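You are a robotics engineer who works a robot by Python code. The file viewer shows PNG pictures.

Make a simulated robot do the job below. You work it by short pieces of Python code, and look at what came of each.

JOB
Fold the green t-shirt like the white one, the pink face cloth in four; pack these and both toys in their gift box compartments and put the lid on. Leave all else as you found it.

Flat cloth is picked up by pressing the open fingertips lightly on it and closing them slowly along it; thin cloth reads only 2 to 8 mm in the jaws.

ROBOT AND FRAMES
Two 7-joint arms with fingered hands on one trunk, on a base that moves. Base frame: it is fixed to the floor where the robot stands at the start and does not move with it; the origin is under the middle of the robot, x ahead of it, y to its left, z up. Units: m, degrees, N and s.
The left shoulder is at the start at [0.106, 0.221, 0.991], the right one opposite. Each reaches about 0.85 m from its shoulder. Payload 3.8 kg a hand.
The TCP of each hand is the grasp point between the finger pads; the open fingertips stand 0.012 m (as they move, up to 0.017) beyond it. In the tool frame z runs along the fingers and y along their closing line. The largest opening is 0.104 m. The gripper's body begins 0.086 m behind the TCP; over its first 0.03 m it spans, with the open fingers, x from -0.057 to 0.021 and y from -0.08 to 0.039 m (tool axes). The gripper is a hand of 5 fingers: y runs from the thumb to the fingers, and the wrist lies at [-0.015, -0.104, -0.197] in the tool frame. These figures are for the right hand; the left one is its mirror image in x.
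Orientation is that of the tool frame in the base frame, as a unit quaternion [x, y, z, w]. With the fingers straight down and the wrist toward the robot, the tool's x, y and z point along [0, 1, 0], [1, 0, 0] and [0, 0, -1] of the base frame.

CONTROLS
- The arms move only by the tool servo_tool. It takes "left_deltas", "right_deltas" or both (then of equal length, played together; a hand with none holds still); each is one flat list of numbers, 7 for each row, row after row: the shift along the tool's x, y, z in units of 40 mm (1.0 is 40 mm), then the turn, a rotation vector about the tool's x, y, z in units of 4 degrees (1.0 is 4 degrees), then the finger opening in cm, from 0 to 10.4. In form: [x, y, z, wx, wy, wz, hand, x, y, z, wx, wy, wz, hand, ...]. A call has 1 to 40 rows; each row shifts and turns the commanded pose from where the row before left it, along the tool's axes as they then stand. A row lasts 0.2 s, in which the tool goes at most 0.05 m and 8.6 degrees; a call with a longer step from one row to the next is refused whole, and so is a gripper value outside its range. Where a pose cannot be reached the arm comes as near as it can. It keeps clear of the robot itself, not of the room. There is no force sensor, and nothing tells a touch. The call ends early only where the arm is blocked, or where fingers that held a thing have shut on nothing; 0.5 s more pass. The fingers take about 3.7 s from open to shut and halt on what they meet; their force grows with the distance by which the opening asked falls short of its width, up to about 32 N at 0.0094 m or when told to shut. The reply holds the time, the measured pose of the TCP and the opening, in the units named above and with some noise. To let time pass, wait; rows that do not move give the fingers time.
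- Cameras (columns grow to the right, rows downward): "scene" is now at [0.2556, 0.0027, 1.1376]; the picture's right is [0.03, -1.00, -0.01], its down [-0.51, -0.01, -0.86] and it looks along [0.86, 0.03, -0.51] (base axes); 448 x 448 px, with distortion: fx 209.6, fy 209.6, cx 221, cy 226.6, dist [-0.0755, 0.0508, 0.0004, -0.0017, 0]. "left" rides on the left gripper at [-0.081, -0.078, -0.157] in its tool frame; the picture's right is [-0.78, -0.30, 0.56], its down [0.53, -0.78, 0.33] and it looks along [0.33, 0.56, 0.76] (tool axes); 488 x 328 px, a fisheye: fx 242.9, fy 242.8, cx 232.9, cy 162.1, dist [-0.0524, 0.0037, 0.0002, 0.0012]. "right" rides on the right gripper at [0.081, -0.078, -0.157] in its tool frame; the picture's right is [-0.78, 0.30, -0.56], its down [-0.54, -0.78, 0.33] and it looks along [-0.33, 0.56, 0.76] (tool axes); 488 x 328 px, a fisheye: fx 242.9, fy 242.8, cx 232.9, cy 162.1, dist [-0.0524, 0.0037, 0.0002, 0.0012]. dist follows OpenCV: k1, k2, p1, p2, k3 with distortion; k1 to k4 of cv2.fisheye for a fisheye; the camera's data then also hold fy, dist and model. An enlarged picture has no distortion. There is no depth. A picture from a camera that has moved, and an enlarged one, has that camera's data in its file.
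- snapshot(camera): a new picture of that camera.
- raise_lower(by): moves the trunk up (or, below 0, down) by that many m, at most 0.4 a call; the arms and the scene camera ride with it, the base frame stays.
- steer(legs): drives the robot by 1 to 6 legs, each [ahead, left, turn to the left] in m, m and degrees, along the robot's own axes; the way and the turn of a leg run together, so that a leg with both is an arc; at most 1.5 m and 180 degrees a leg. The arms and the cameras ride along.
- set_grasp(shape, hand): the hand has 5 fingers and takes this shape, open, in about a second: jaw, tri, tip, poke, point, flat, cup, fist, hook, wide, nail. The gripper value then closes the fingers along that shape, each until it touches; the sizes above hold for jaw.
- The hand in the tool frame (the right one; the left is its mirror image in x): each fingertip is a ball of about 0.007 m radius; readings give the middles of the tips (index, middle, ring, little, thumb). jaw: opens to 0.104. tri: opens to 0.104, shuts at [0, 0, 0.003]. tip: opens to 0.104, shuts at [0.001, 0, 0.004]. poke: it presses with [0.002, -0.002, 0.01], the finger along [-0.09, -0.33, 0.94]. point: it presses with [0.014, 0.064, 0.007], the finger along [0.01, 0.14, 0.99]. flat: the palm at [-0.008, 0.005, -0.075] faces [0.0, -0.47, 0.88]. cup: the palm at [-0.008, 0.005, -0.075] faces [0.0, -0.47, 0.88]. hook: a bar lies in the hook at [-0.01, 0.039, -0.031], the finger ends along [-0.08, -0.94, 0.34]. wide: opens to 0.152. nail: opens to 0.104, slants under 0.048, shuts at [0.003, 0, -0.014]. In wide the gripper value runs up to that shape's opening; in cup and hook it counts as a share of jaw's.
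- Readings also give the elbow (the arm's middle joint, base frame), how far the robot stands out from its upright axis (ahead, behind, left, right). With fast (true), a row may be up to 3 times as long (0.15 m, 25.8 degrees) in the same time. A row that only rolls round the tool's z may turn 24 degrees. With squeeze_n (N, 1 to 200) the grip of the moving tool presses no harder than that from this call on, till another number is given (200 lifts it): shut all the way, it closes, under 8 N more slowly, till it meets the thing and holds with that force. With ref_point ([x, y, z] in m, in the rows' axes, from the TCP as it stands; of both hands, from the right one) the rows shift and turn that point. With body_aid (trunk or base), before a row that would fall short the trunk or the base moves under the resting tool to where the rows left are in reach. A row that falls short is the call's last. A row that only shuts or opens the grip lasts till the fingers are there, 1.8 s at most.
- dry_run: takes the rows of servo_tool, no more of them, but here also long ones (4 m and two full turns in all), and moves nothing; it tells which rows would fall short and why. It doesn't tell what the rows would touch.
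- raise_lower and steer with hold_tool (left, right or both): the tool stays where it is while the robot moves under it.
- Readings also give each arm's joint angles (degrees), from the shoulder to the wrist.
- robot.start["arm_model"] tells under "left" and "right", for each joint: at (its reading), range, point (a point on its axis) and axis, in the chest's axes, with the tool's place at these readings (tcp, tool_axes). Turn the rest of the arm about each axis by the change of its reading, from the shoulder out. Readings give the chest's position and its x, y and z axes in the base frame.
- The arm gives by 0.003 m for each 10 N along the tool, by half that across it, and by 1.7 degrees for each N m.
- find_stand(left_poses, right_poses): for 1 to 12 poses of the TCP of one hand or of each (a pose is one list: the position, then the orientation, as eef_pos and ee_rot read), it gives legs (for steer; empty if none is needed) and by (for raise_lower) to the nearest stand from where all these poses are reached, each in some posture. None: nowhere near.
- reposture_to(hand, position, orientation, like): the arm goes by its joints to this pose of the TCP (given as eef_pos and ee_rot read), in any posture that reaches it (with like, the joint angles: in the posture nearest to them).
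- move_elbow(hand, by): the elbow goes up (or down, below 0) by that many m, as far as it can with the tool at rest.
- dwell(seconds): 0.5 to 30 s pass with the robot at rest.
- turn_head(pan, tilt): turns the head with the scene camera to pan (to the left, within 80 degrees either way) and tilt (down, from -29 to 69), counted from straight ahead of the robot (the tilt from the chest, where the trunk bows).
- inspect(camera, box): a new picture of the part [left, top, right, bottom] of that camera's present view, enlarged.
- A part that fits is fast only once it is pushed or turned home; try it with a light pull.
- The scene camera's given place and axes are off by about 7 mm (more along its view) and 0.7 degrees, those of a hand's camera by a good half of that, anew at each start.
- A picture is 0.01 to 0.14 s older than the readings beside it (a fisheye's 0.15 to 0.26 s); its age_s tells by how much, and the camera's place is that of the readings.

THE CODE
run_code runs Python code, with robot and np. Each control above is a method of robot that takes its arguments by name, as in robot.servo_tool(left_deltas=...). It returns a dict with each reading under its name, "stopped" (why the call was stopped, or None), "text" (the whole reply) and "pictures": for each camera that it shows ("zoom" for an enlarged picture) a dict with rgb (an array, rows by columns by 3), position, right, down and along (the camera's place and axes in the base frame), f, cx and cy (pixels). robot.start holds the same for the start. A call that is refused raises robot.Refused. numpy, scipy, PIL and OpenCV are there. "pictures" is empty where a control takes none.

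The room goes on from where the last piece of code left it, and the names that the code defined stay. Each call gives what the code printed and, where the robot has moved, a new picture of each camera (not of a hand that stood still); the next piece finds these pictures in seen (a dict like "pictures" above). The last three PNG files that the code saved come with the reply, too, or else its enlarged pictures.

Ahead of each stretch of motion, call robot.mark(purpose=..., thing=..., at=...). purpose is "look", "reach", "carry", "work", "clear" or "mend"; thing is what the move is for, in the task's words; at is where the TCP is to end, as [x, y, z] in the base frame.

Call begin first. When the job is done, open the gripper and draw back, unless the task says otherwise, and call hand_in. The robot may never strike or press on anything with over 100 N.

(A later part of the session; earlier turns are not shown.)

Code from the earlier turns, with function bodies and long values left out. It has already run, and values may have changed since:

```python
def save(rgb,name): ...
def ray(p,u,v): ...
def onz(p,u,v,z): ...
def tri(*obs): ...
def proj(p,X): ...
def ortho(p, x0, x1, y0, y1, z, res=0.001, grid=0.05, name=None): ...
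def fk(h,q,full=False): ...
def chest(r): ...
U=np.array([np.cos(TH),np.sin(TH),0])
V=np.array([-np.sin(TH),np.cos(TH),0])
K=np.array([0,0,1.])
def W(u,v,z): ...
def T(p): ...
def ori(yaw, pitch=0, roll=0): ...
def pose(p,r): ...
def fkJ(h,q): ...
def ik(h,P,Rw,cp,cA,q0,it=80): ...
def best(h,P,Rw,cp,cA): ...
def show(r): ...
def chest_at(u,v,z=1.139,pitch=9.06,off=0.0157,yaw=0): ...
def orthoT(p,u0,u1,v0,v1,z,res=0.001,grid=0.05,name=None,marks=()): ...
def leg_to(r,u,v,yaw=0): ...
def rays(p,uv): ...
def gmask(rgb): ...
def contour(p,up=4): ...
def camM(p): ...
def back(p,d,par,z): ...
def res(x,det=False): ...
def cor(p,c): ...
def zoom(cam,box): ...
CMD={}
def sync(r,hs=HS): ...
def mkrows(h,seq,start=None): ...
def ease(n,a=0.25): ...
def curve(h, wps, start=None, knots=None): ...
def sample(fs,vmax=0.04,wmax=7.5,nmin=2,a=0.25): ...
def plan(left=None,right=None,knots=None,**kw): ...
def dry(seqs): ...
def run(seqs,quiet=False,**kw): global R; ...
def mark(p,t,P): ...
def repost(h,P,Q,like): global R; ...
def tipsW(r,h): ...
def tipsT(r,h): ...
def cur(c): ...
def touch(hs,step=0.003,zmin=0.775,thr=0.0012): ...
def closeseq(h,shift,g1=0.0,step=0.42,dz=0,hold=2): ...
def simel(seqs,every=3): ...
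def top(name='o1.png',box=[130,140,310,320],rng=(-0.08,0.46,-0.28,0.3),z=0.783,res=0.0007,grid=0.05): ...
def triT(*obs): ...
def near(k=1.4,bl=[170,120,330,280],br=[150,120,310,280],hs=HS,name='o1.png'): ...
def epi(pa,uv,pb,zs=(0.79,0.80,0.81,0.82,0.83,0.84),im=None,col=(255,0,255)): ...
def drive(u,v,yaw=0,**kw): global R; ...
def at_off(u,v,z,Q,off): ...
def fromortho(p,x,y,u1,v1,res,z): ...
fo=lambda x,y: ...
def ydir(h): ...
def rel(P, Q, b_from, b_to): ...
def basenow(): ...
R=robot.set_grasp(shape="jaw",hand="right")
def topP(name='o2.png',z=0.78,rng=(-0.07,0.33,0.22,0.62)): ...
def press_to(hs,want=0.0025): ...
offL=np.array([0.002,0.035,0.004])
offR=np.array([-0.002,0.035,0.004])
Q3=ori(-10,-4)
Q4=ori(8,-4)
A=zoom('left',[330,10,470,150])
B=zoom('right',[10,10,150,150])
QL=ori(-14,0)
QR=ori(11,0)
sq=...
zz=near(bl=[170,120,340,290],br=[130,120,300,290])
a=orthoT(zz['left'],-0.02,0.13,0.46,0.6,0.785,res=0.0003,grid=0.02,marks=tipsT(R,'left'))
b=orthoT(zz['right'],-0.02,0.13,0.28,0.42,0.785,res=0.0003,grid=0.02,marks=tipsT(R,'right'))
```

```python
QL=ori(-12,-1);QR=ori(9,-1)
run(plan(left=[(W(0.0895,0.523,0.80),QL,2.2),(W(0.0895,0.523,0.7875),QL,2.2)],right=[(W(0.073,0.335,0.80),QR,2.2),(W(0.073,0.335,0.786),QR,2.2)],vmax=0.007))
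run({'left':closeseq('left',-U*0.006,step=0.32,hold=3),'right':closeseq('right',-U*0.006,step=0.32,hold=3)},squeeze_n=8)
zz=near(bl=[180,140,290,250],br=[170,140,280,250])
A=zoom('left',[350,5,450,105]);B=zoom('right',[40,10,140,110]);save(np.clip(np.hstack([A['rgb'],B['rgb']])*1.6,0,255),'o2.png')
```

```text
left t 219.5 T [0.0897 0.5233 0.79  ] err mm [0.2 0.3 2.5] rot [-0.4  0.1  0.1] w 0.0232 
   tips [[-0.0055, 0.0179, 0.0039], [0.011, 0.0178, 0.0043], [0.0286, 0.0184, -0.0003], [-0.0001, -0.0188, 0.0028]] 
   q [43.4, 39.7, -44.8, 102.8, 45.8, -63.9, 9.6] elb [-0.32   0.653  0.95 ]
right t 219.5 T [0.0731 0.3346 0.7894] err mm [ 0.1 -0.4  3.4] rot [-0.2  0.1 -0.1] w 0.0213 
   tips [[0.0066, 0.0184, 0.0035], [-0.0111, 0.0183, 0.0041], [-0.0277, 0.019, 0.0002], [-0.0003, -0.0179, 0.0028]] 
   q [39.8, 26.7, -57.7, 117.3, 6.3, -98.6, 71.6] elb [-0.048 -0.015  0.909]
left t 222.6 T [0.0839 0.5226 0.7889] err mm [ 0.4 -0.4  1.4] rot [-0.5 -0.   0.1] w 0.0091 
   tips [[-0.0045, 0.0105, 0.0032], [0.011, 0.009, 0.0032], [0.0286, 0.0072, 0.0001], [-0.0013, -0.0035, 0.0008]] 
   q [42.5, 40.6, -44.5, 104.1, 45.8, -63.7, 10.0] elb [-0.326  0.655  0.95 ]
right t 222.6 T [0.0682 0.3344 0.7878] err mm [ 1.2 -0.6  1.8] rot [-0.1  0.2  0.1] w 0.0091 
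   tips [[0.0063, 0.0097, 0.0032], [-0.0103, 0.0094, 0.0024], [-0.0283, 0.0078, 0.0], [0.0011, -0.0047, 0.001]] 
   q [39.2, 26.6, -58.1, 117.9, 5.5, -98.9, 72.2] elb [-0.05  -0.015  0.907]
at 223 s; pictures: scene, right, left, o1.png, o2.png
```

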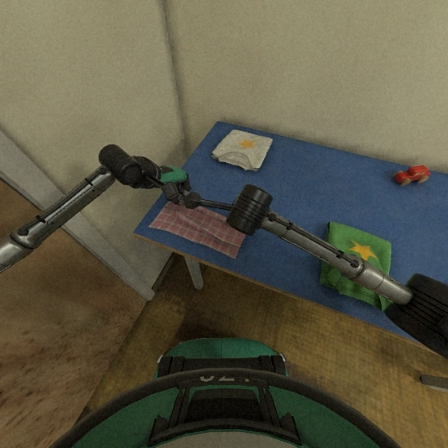

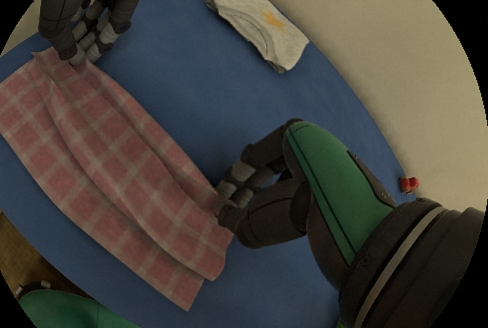

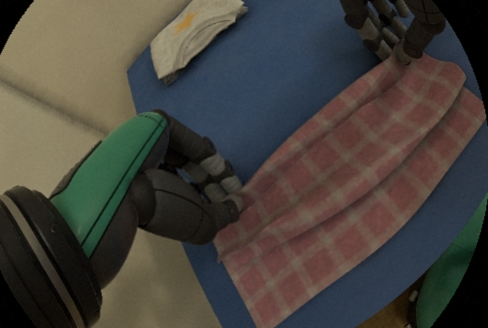

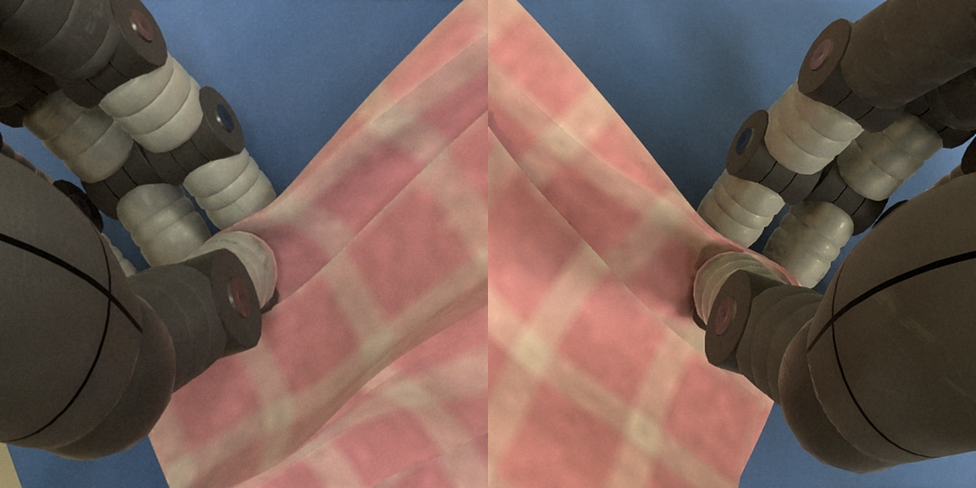

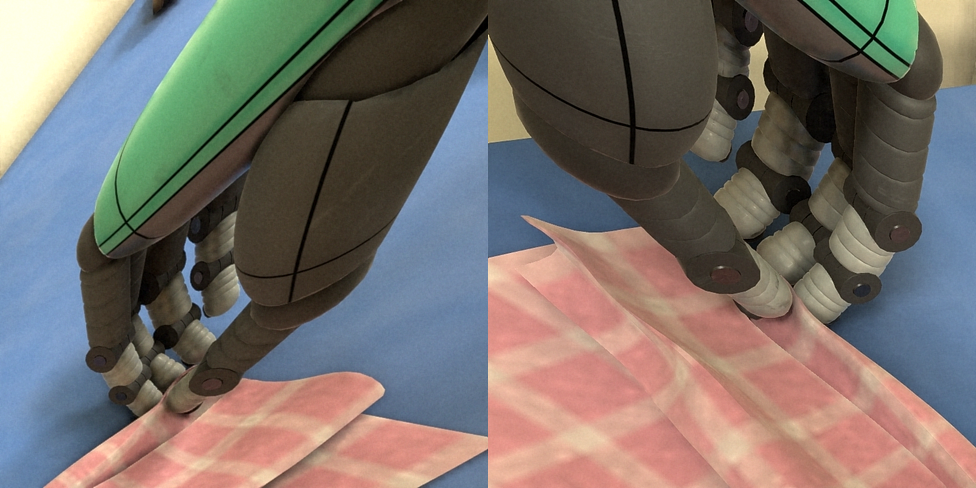

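```python
run(plan(left=[(W(0.084,0.521,0.82),QL,0)],right=[(W(0.070,0.335,0.82),QR,0)],vmax=0.006),quiet=True)
if not R['stopped']:
    sq=plan(left=[(W(0.088,0.516,0.915),QL,0)],right=[(W(0.082,0.330,0.915),QR,0)],vmax=0.012);simel(sq);run(sq)
zz=near(bl=[170,0,488,318],br=[0,0,318,318]);zs=zoom('scene',[135,140,275,280]);save(np.clip(zs['rgb']*1.4,0,255),'o2.png')
```

```text
left elbow min z 0.958 end [-0.288  0.666  0.985] margin 34 err 0.2 q [ 55.  39. -40. 110.  53. -81.  14.]
right elbow min z 0.913 end [-0.004  0.014  0.95 ] margin 0 err 0.2 q [  53.   24.  -51.  123.   19. -115.   68.]
left t 227.3 T [0.0885 0.516  0.9144] err mm [ 0.5  0.  -0.6] rot [-0.4  0.1  0.1] w 0.0035 
   tips [[-0.0065, 0.0092, 0.0047], [0.0112, 0.0075, 0.0033], [0.0278, 0.0044, 0.0005], [-0.0013, -0.004, 0.0007]] 
   q [54.4, 39.3, -39.8, 109.8, 53.2, -80.3, 13.7] elb [-0.29   0.665  0.983]
right t 227.3 T [0.0827 0.3286 0.9143] err mm [ 0.7 -1.4 -0.7] rot [-0. -0.  0.] w 0.0074 
   tips [[0.0064, 0.0092, 0.0045], [-0.0112, 0.0082, 0.0029], [-0.0273, 0.0063, 0.0006], [0.0011, -0.0047, 0.001]] 
   q [52.3, 23.9, -50.0, 123.6, 18.4, -115.2, 67.5] elb [-0.006  0.014  0.947]
at 228 s; pictures: scene, right, left, o1.png, o2.png
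```

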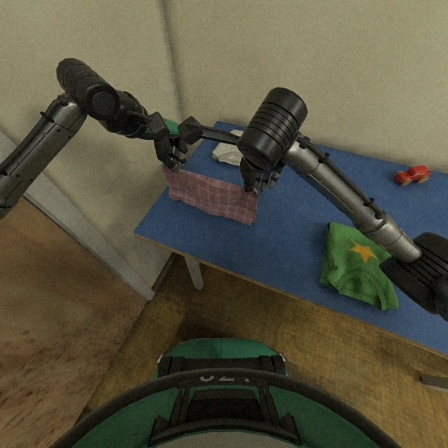

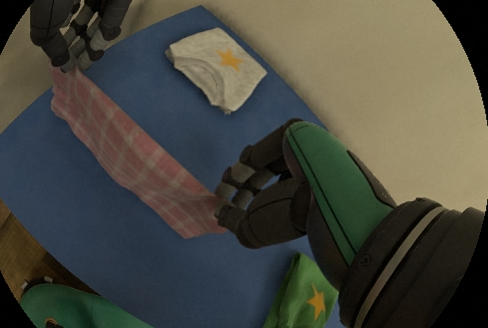

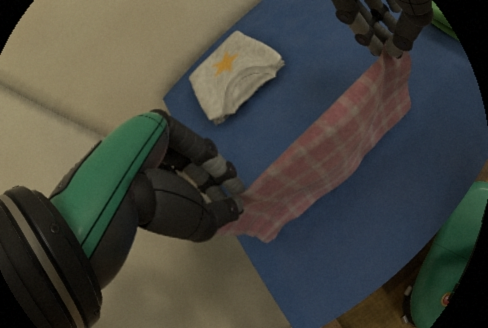

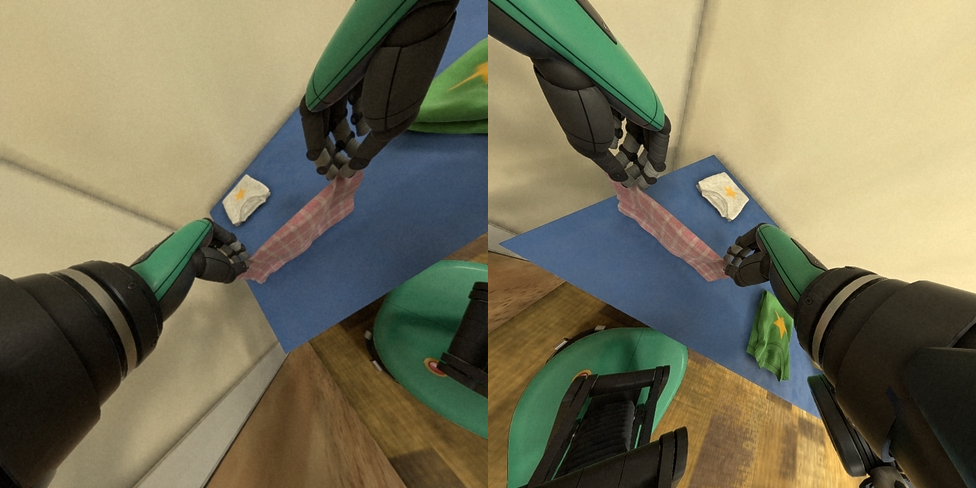

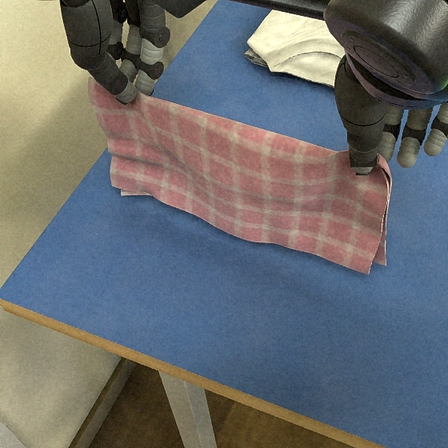

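```python
z1=zoom('scene',[158,160,208,215]);z2=zoom('scene',[225,180,275,235]);save(np.clip(np.hstack([z1['rgb'],z2['rgb']])*1.5,0,255),'o1.png')
A=zoom('left',[205,170,305,270]);B=zoom('right',[150,165,250,265]);save(np.clip(np.hstack([A['rgb'],B['rgb']])*1.6,0,255),'o2.png');print(z1['rgb'].shape)
```

```text
(448, 448, 3)
at 228 s; pictures: o1.png, o2.png
```

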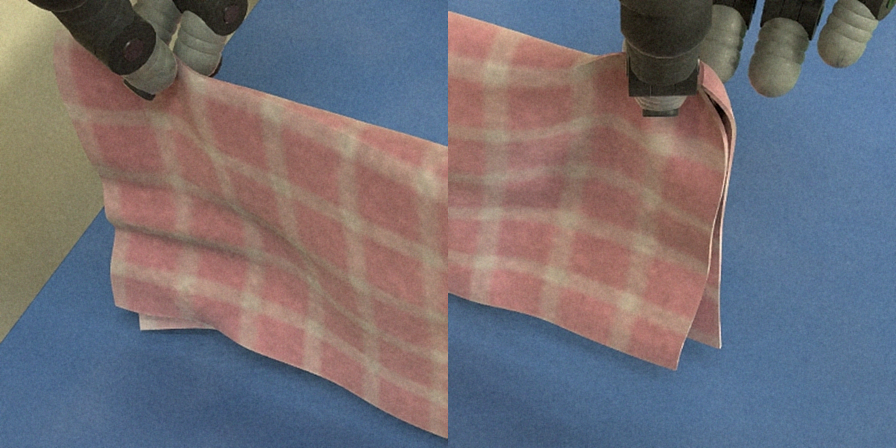

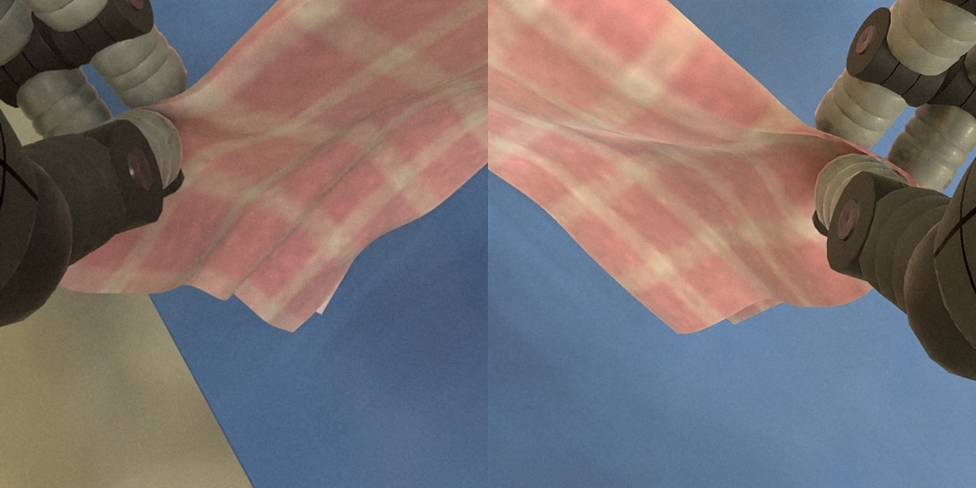

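```python
mark("work","pink face cloth",W(0.195,0.47,0.793))
QL=ori(-12,1);QR=ori(11,1)
sq=plan(left=[(W(0.092,0.485,0.903),QL,0),(W(0.125,0.474,0.865),QL,0),(W(0.170,0.470,0.815),QL,0),(W(0.198,0.470,0.796),QL,0)],
        right=[(W(0.090,0.298,0.903),QR,0),(W(0.124,0.287,0.865),QR,0),(W(0.169,0.283,0.815),QR,0),(W(0.197,0.283,0.796),QR,0)],vmax=0.012)
simel(sq);dry(sq);run(sq)
zz=near(bl=[170,80,418,328],br=[60,80,308,328]);top('o2.png',box=[150,135,310,295],rng=(-0.07,0.33,0.18,0.58),res=0.0006,z=0.783,grid=0.025);
```

```text
left elbow min z 0.955 end [-0.221  0.592  0.958] margin 32 err 0.2 q [ 57.  20. -50.  78.  42. -62.   8.]
right elbow min z 0.941 end [-0.027 -0.055  0.941] margin 0 err 0.2 q [ 44.  36. -49. 107.  17. -83.  60.]
dry 23 every row is in reach
left fingertips at the last pose, as now bent (base frame): [[0.738, 0.341, 0.792], [0.737, 0.358, 0.793], [0.735, 0.375, 0.796], [0.737, 0.39, 0.808], [0.725, 0.347, 0.795]]
right fingertips at the last pose, as now bent (base frame): [[0.76, 0.169, 0.792], [0.765, 0.153, 0.793], [0.767, 0.137, 0.796], [0.773, 0.122, 0.807], [0.748, 0.16, 0.794]]
left t 233.2 T [0.1981 0.4698 0.7958] err mm [ 0.1 -0.2 -0.2] rot [-0.1  0.4  0.1] w 0.0035 
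   tips [[-0.0065, 0.0092, 0.0047], [0.0112, 0.0075, 0.0033], [0.0278, 0.0044, 0.0005], [-0.0013, -0.004, 0.0007]] 
   q [56.3, 19.4, -50.0, 78.8, 40.9, -62.0, 7.5] elb [-0.221  0.591  0.956]
right t 233.2 T [0.1976 0.2814 0.7954] err mm [ 0.6 -1.6 -0.6] rot [0.2 0.  0. ] w 0.0074 
   tips [[0.0055, 0.0105, 0.004], [-0.0112, 0.0082, 0.0029], [-0.0273, 0.006, -0.0005], [0.0011, -0.0047, 0.001]] 
   q [43.2, 35.8, -47.7, 107.0, 16.8, -83.1, 59.1] elb [-0.028 -0.055  0.939]
at 233 s; pictures: scene, right, left, o1.png, o2.png
```

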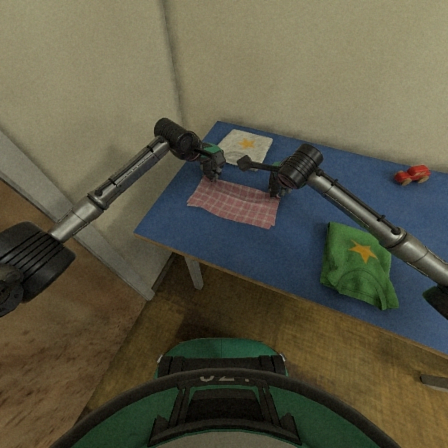

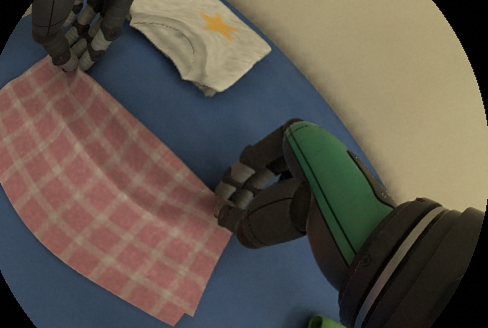

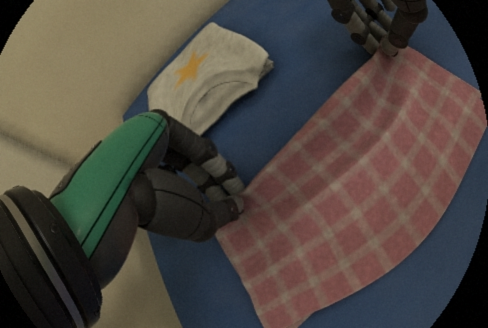

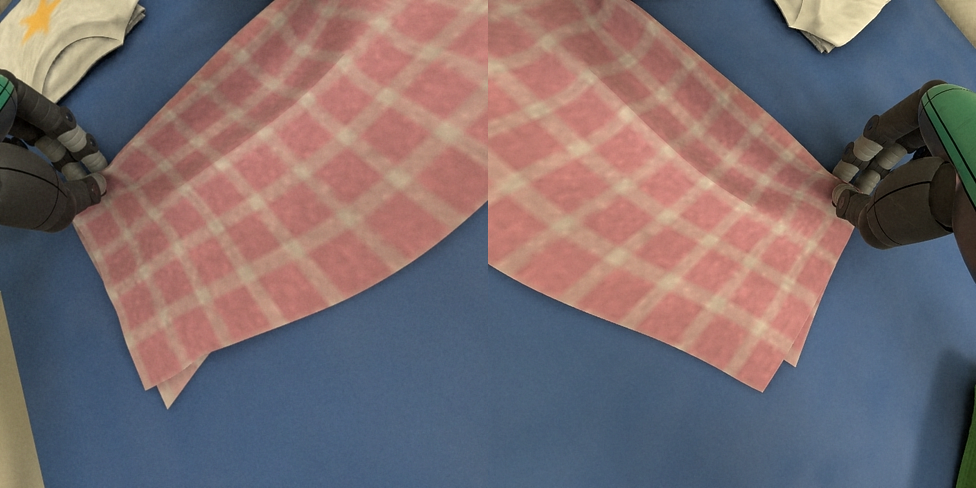

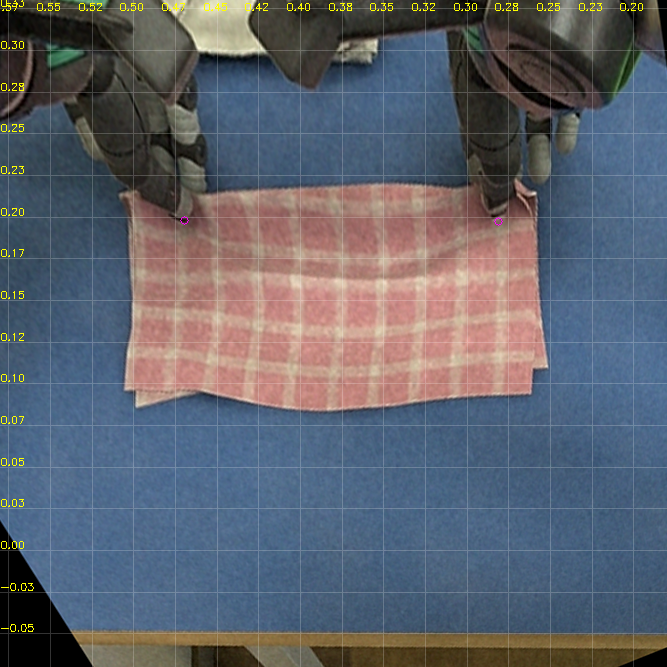

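```python
mark("clear","pink face cloth",W(0.20,0.47,0.85))
run(plan(left=[(W(0.200,0.470,0.798),QL,1.9),(W(0.202,0.471,0.83),QL,3.0)],right=[(W(0.199,0.283,0.798),QR,1.9),(W(0.201,0.283,0.83),QR,3.0)],knots=[0,0.5,1],nmin=8,a=0.1))
zz=near(bl=[170,80,418,328],br=[60,80,308,328]);top('o2.png',box=[150,135,310,295],rng=(-0.07,0.33,0.18,0.58),res=0.0006,z=0.783,grid=0.025);
```

```text
left t 235.6 T [0.2027 0.4709 0.8294] err mm [ 0.7 -0.1 -0.6] rot [-0.1  0.4  0.1] w 0.0294 
   tips [[-0.0062, 0.0218, 0.0037], [0.0112, 0.0222, 0.0037], [0.0276, 0.0228, 0.0002], [-0.0003, -0.0234, 0.0026]] 
   q [59.6, 19.7, -49.9, 80.1, 42.9, -65.4, 8.4] elb [-0.213  0.596  0.97 ]
right t 235.6 T [0.2013 0.2818 0.8295] err mm [ 0.3 -1.2 -0.5] rot [0.2 0.  0. ] w 0.0288 
   tips [[0.0065, 0.0222, 0.0043], [-0.0115, 0.0216, 0.004], [-0.0273, 0.0224, -0.0008], [-0.0003, -0.0231, 0.0032]] 
   q [45.9, 35.6, -45.6, 108.7, 19.4, -87.2, 57.3] elb [-0.02  -0.051  0.947]
at 236 s; pictures: scene, right, left, o1.png, o2.png
```

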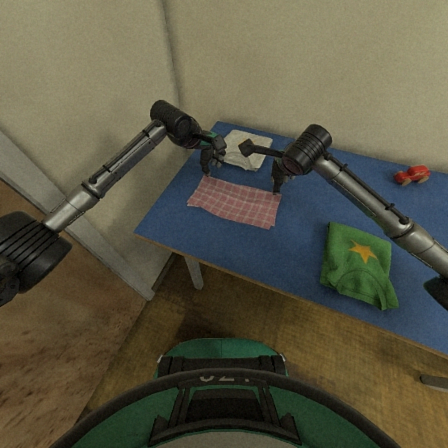

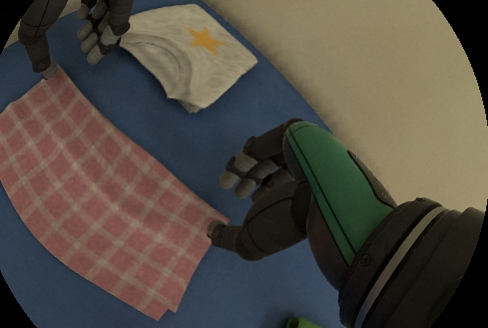

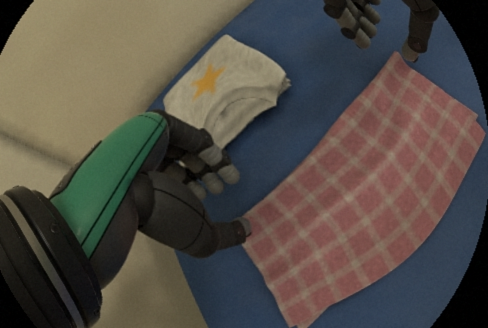

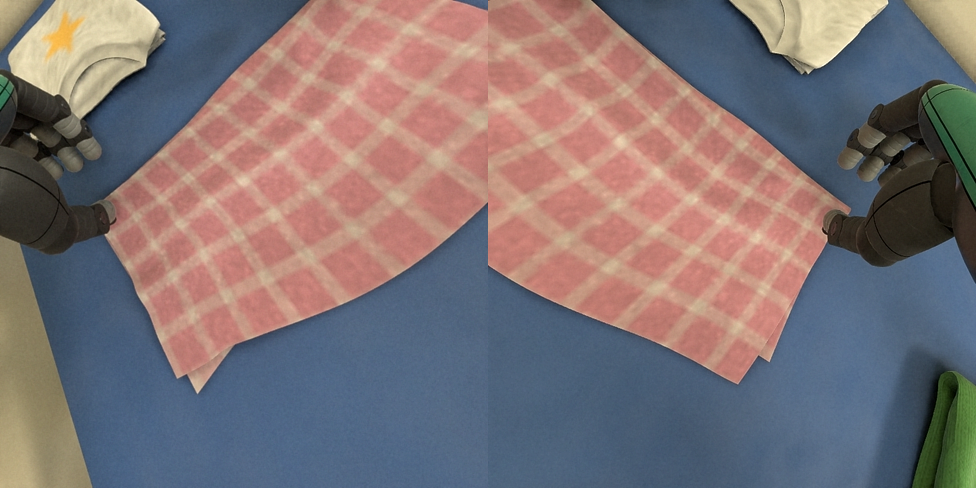

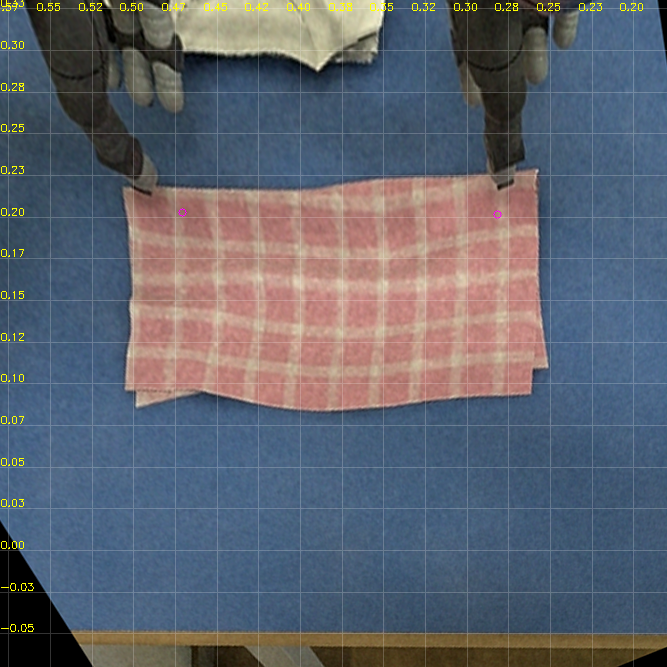

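```python
mark("reach","pink face cloth",W(0.150,0.379,0.789))
QR=ori(90,1.5)
sq=plan(left=[(W(0.185,0.53,0.90),ori(-10,0),3.4),(W(0.17,0.56,0.94),ori(-5,0),4.0),(W(0.17,0.56,0.94),ori(-5,0),4.0)],
        right=[(W(0.185,0.32,0.845),ori(45,1),3.8),(W(0.152,0.374,0.835),ori(86,1.5),4.5),(W(0.150,0.377,0.815),QR,4.5)],knots=[0,0.42,0.85,1],vmax=0.03)
simel(sq);dry(sq);run(sq)
zr=zoom('right',[60,20,368,328]);orthoT(zr,0.04,0.26,0.22,0.54,0.783,res=0.0004,grid=0.02,marks=tipsT(R,'right'),name='o1.png');
```

```text
left elbow min z 0.971 end [-0.231  0.645  1.01 ] margin 36 err 0.2 q [ 66.  30. -42.  88.  51. -79.  10.]
right elbow min z 0.947 end [ 0.006 -0.018  0.968] margin 28 err 0.1 q [ 56.  31. -51.  90.  70. -65. -27.]
dry 17 every row is in reach
left fingertips at the last pose, as now bent (base frame): [[0.711, 0.428, 0.936], [0.71, 0.445, 0.936], [0.711, 0.462, 0.94], [0.712, 0.477, 0.952], [0.666, 0.432, 0.937]]
right fingertips at the last pose, as now bent (base frame): [[0.685, 0.269, 0.811], [0.702, 0.271, 0.811], [0.719, 0.274, 0.815], [0.734, 0.278, 0.827], [0.697, 0.225, 0.811]]
left t 239.3 T [0.1705 0.56   0.9394] err mm [ 0.5 -0.  -0.6] rot [-0.2 -0.   0.3] w 0.0387 
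   tips [[-0.0062, 0.0271, 0.0042], [0.0115, 0.0276, 0.0034], [0.0278, 0.0267, 0.001], [-0.0003, -0.0287, 0.0027]] 
   q [65.7, 29.8, -41.1, 88.2, 50.5, -79.3, 9.8] elb [-0.23   0.644  1.008]
right t 239.3 T [0.1508 0.3759 0.8141] err mm [ 0.8 -1.1 -0.9] rot [-0.1  0.   0.1] w 0.0435 
   tips [[0.0059, 0.0294, 0.0041], [-0.0109, 0.03, 0.0037], [-0.0276, 0.0294, 0.0005], [-0.0002, -0.0299, 0.0031]] 
   q [55.0, 31.3, -50.7, 90.6, 69.9, -65.7, -27.3] elb [ 0.005 -0.019  0.966]
at 239 s; pictures: scene, right, left, o1.png
```

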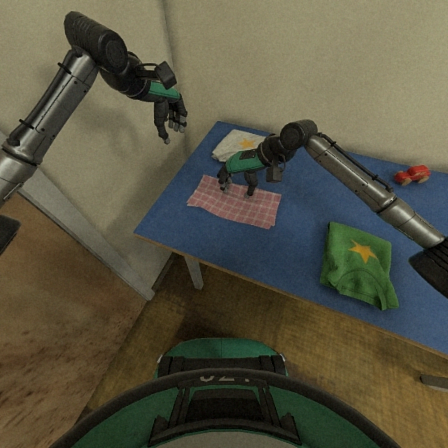

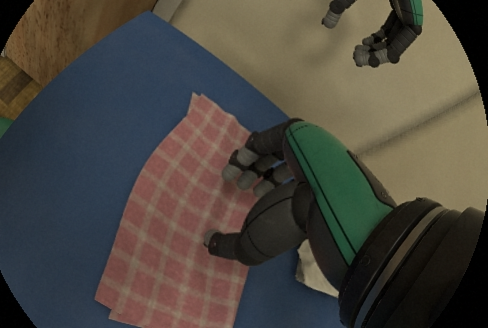

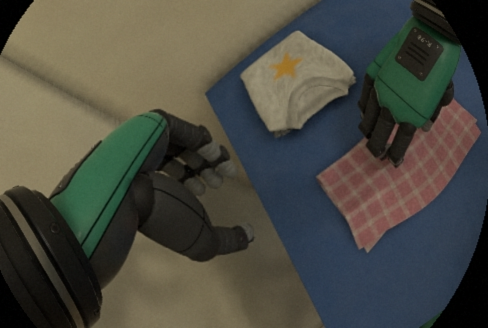

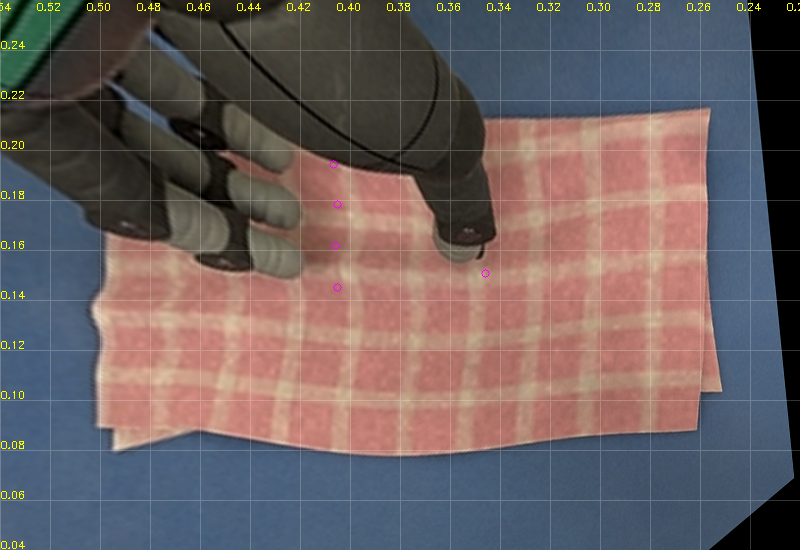

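```python
run(plan(right=[(W(0.145,0.378,0.7872),QR,4.5)],vmax=0.007))
mark("work","pink face cloth",W(0.145,0.378,0.95))
run({'right':closeseq('right',V*0.0,step=0.35,hold=3)},squeeze_n=10)
zz=near(br=[90,70,348,328],hs=['right']);zs=zoom('scene',[180,155,290,245]);save(np.clip(zs['rgb']*1.4,0,255),'o2.png')
```

```text
right t 240.7 T [0.1463 0.3771 0.7891] err mm [ 1.3 -0.9  1.9] rot [-0.1 -0.1  0.1] w 0.0438 
   tips [[0.0059, 0.0294, 0.0041], [-0.0109, 0.03, 0.0037], [-0.0276, 0.0294, 0.0005], [-0.0002, -0.0299, 0.0031]] 
   q [52.8, 30.8, -51.6, 89.5, 68.5, -63.1, -28.5] elb [-0.001 -0.019  0.957]
right t 244.4 T [0.1454 0.377  0.7878] err mm [ 0.4 -1.   0.6] rot [-0.1 -0.1  0.1] w 0.0082 
   tips [[0.0061, 0.0105, 0.003], [-0.0109, 0.0098, 0.0031], [-0.0283, 0.0059, 0.0002], [0.0007, -0.0044, 0.0015]] 
   q [52.6, 30.8, -51.6, 89.5, 68.5, -62.9, -28.5] elb [-0.002 -0.019  0.957]
at 244 s; pictures: scene, right, o1.png, o2.png
```

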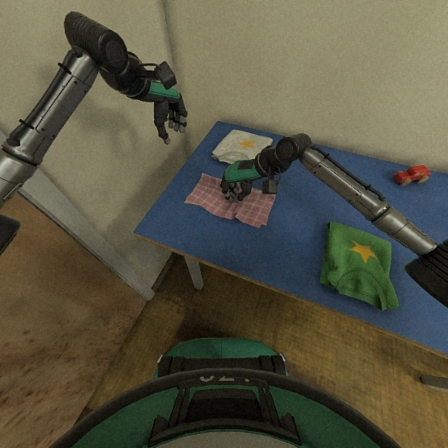

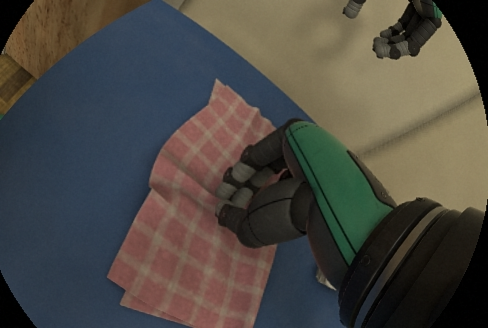

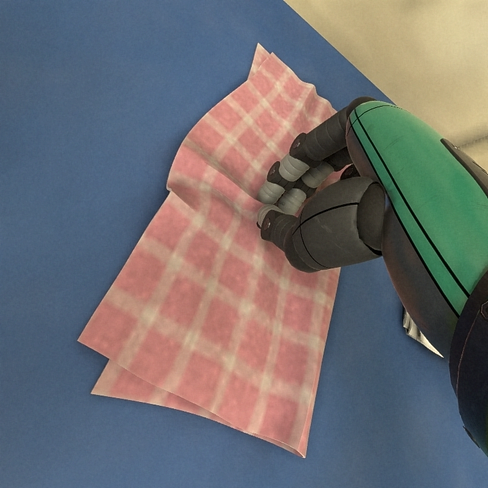

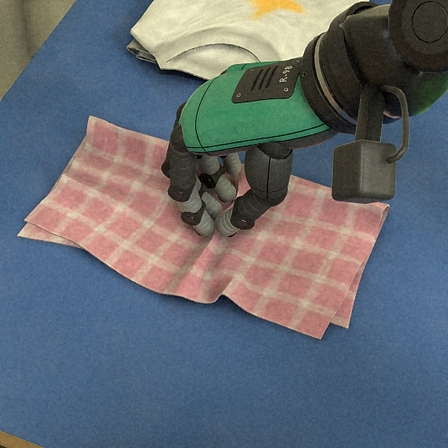

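```python
orthoT(zz['right'],0.04,0.26,0.22,0.54,0.783,res=0.0004,grid=0.02,marks=tipsT(R,'right'),name='o1.png');orthoT(zs,0.04,0.26,0.22,0.54,0.783,res=0.0004,grid=0.02,name='o2.png')
A=zoom('right',[135,150,245,250]);save(np.clip(A['rgb']*1.4,0,255),'o3.png')
```

```text
at 244 s; pictures: o1.png, o2.png, o3.png
```

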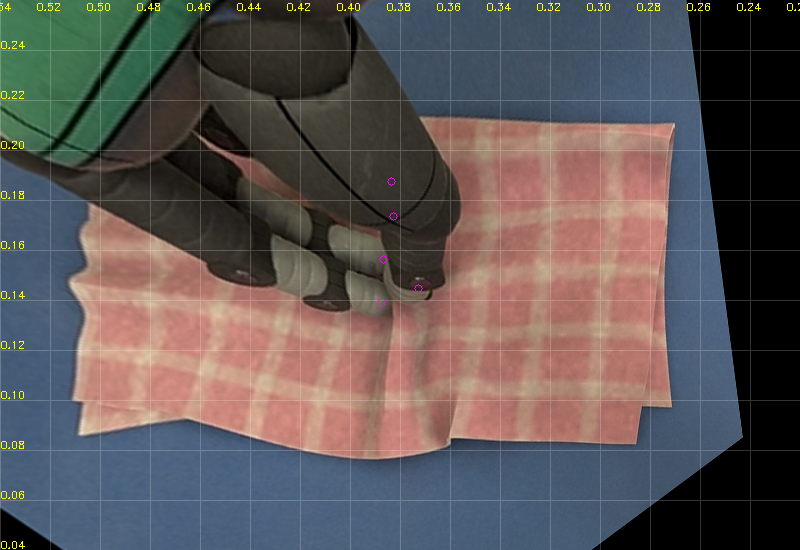

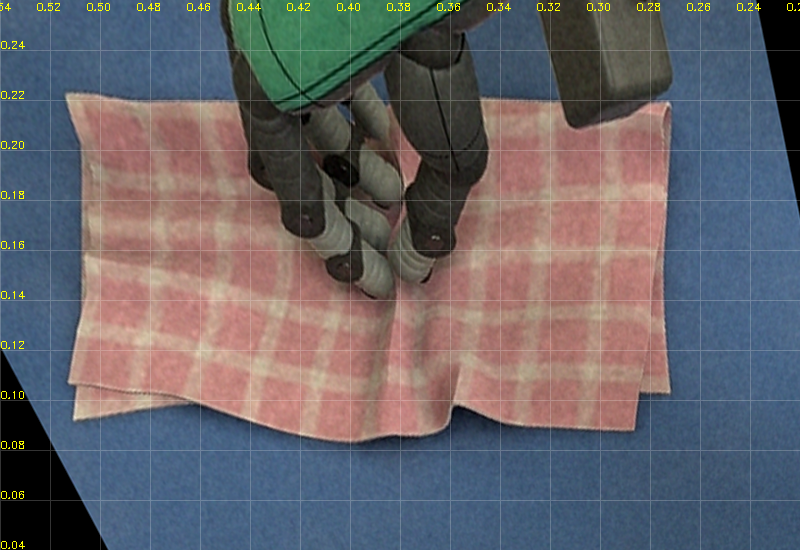

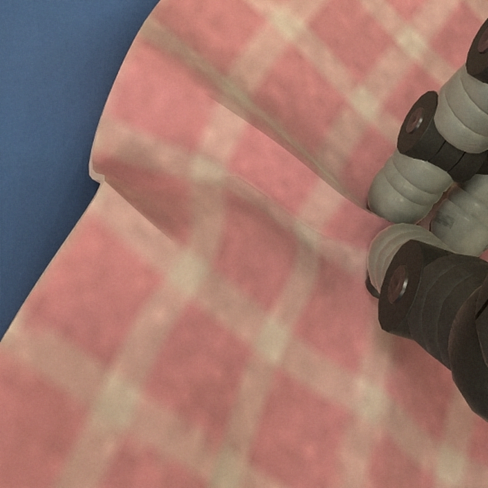

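```python
mark("mend","pink face cloth",W(0.146,0.388,0.786))
QR=ori(90,0.7)
run(plan(right=[(W(0.145,0.379,0.794),QR,1.8),(W(0.146,0.388,0.804),QR,5.0)],knots=[0,0.3,1],nmin=10,a=0.05))
zr=zoom('right',[60,20,368,328]);orthoT(zr,0.04,0.26,0.22,0.54,0.783,res=0.0004,grid=0.02,marks=tipsT(R,'right'),name='o1.png');
```

```text
right t 246.8 T [0.1469 0.3867 0.8035] err mm [ 0.9 -1.3 -0.5] rot [-0.2  0.3  0.1] w 0.0483 
   tips [[0.0059, 0.0311, 0.0032], [-0.0108, 0.0324, 0.0042], [-0.0276, 0.0329, -0.0007], [-0.0004, -0.0316, 0.0023]] 
   q [55.1, 29.1, -51.7, 88.6, 68.3, -65.4, -26.8] elb [ 0.004 -0.008  0.963]
at 247 s; pictures: scene, right, o1.png
```

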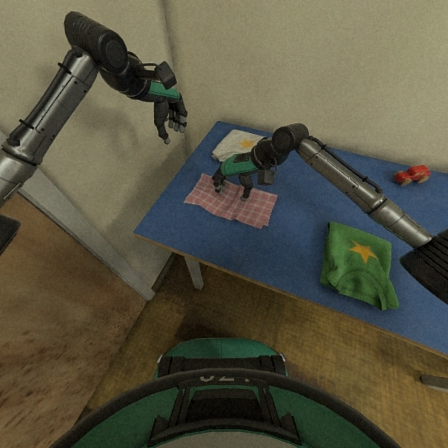

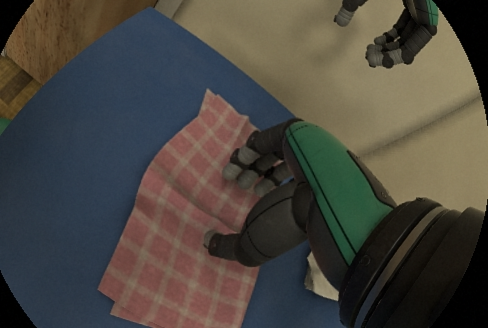

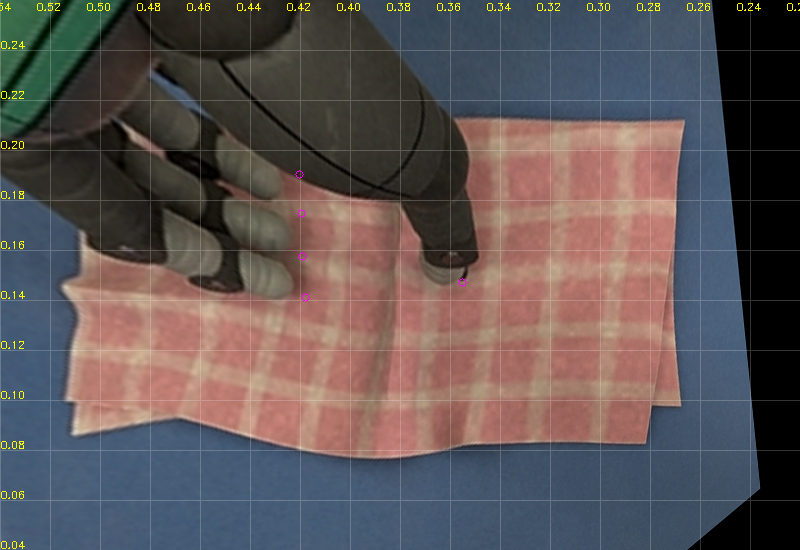

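```python
run(plan(right=[(W(0.145,0.392,0.7848),QR,5.0)],vmax=0.007))
run({'right':closeseq('right',V*0.0,g1=1.6,step=0.34,hold=0,dz=-0.0004)},squeeze_n=12)
zz=near(br=[90,70,348,328],hs=['right']);orthoT(zz['right'],0.04,0.26,0.22,0.54,0.783,res=0.0004,grid=0.02,marks=tipsT(R,'right'),name='o2.png');
```

```text
right t 247.9 T [0.1457 0.391  0.7883] err mm [ 0.7 -1.   3.5] rot [-0.1  0.1  0.3] w 0.049 
   tips [[0.0059, 0.0311, 0.0032], [-0.0108, 0.0324, 0.0042], [-0.0276, 0.0329, -0.0007], [-0.0002, -0.0325, 0.0036]] 
   q [55.1, 28.5, -53.8, 86.8, 68.3, -63.0, -27.4] elb [ 0.004 -0.004  0.961]
right t 251.1 T [0.1457 0.3919 0.787 ] err mm [ 0.7 -0.1  2.6] rot [-0.5  0.   0.1] w 0.0155 
   tips [[0.0057, 0.0135, 0.0028], [-0.0115, 0.0135, 0.0027], [-0.0287, 0.012, 0.001], [0.0006, -0.0049, 0.0009]] 
   q [54.9, 28.5, -53.7, 86.7, 68.4, -62.6, -27.6] elb [ 0.003 -0.004  0.96 ]
at 251 s; pictures: scene, right, o1.png, o2.png
```

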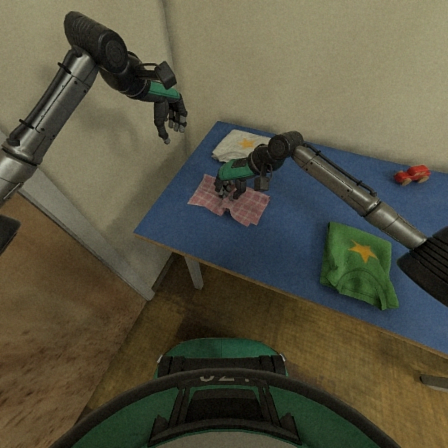

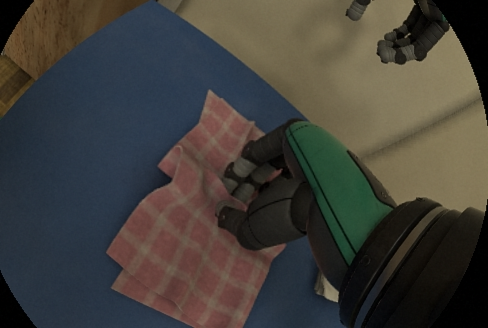

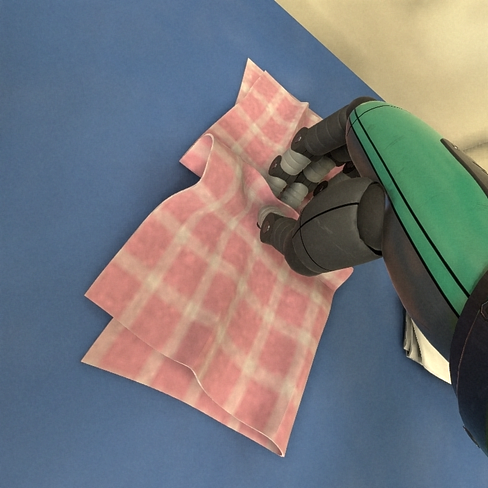

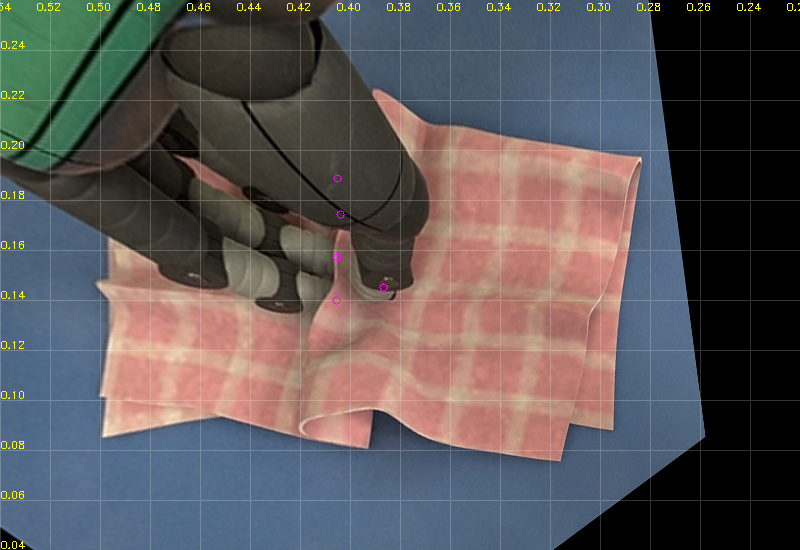

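```python
mark("work","pink face cloth",W(0.145,0.392,0.945))
run({'right':closeseq('right',V*0.0,step=0.4,hold=2)},squeeze_n=12)
if not R['stopped']:
    run(plan(right=[(W(0.145,0.392,0.945),ori(90,0),0)],vmax=0.014))
zz=near(bl=[300,40,488,228],br=[90,70,348,328]);zs=zoom('scene',[180,120,290,230]);save(np.clip(zs['rgb']*1.4,0,255),'o2.png')
```

```text
right t 252.8 T [0.1456 0.3917 0.7875] err mm [ 0.6 -0.3  3.1] rot [-0.5  0.   0.1] w 0.0106 
   tips [[0.0066, 0.0119, 0.0019], [-0.0113, 0.0114, 0.004], [-0.0282, 0.0091, 0.0003], [0.0001, -0.0049, 0.0005]] 
   q [54.9, 28.5, -53.7, 86.8, 68.4, -62.6, -27.6] elb [ 0.003 -0.004  0.96 ]
right t 256.2 T [0.1457 0.3905 0.9458] err mm [ 0.7 -1.5  0.8] rot [0.1 0.2 0.1] w 0.0093 
   tips [[0.006, 0.0112, 0.0042], [-0.0113, 0.0114, 0.004], [-0.0285, 0.0087, 0.0009], [0.0014, -0.0038, 0.0015]] 
   q [68.6, 28.1, -47.8, 93.3, 73.8, -80.2, -17.2] elb [0.037 0.009 1.016]
at 257 s; pictures: scene, right, o1.png, o2.png
```

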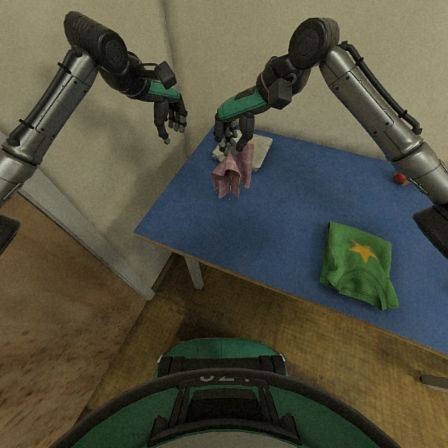

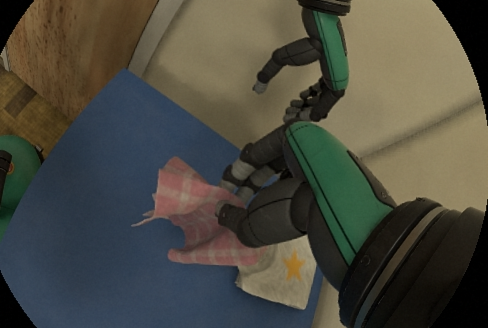

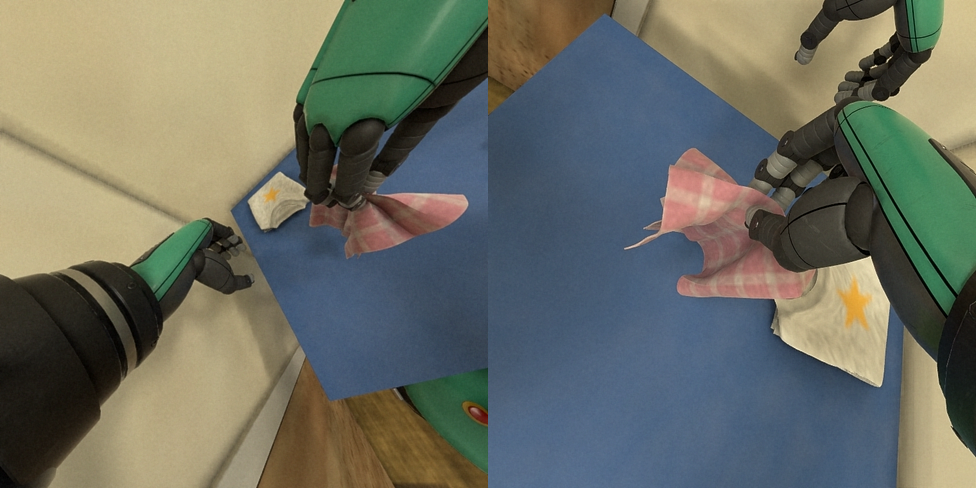

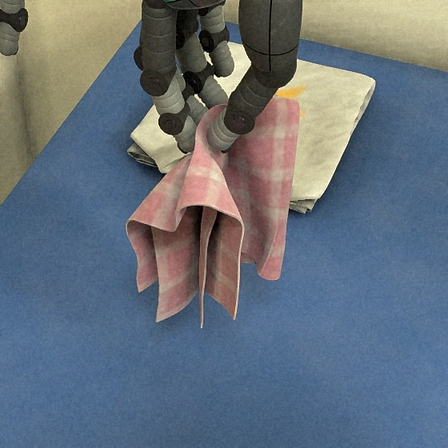

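```python
mark("work","pink face cloth",W(0.145,0.255,0.80))
sq=plan(right=[(W(0.145,0.385,0.912),ori(90,4),0),(W(0.145,0.345,0.862),ori(90,14),0),(W(0.145,0.295,0.815),ori(90,25),0),(W(0.145,0.255,0.802),ori(90,30),0)],vmax=0.012)
simel(sq);dry(sq);run(sq)
zz=near(bl=[280,20,488,228],br=[130,60,330,260]);zs=zoom('scene',[200,140,310,250]);orthoT(zs,0.04,0.26,0.18,0.46,0.785,res=0.0004,grid=0.02,name='o2.png');
```

```text
right elbow min z 0.943 end [-0.091 -0.146  0.943] margin 35 err 0.1 q [ 20.  49. -23.  99. 109. -50. -70.]
dry 24 every row is in reach
right fingertips at the last pose, as now bent (base frame): [[0.698, 0.137, 0.804], [0.715, 0.139, 0.805], [0.732, 0.137, 0.805], [0.747, 0.134, 0.817], [0.705, 0.123, 0.799]]
right t 262.0 T [0.146  0.2536 0.8025] err mm [ 1.  -1.4  0.5] rot [ 0.  -0.1 -0.1] w 0.0091 
   tips [[0.006, 0.0112, 0.0042], [-0.0113, 0.0114, 0.004], [-0.0285, 0.0087, 0.0009], [0.001, -0.0038, 0.0002]] 
   q [20.1, 50.0, -23.5, 99.5, 110.0, -49.5, -70.2] elb [-0.09  -0.148  0.946]
at 262 s; pictures: scene, right, o1.png, o2.png
```

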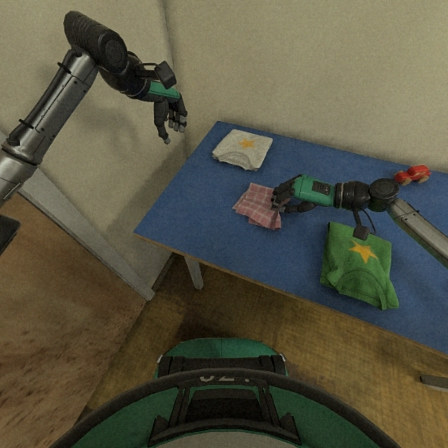

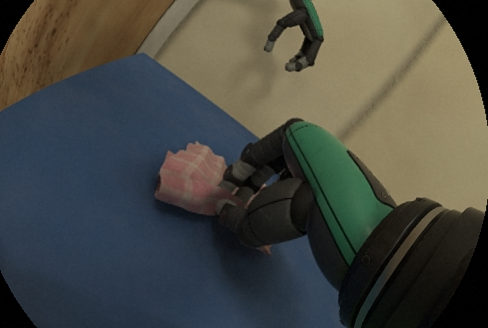

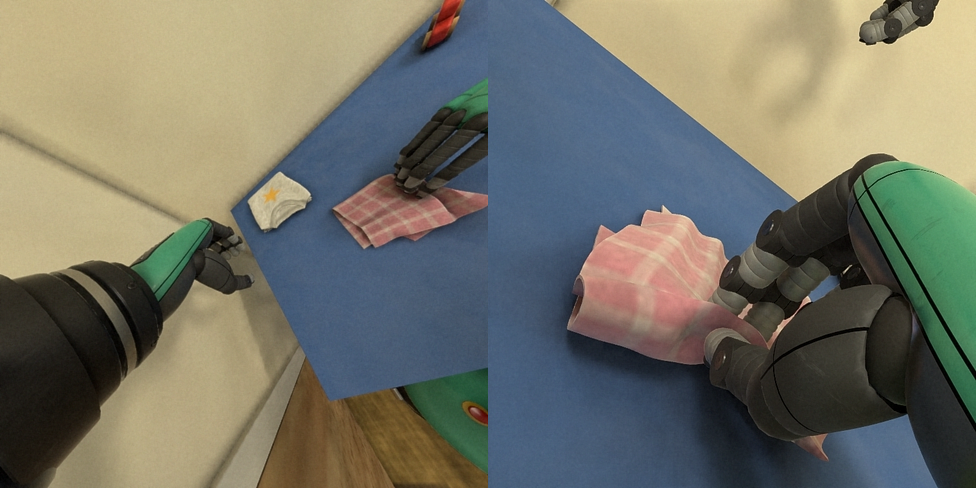

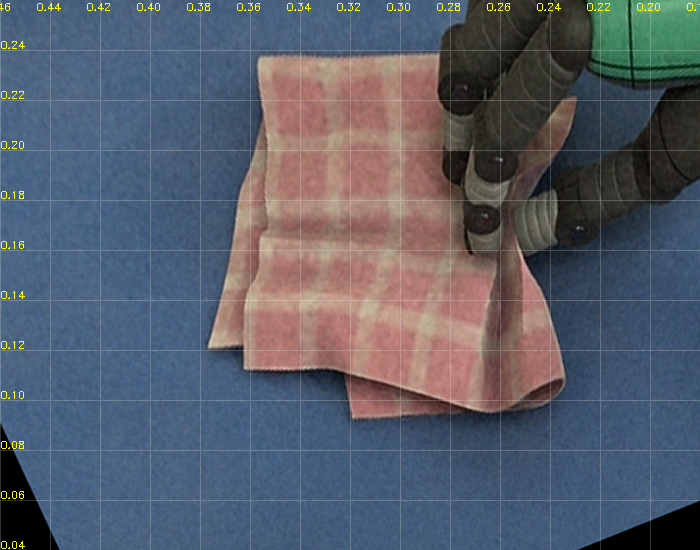

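```python
A=zoom('left',[385,55,488,158]);B=zoom('scene',[228,175,298,245]);C=zoom('right',[215,175,315,275])
save(np.clip(A['rgb']*1.4,0,255),'o1.png');save(np.clip(B['rgb']*1.4,0,255),'o2.png');save(np.clip(C['rgb']*1.6,0,255),'o3.png')
```

```text
at 262 s; pictures: o1.png, o2.png, o3.png
```

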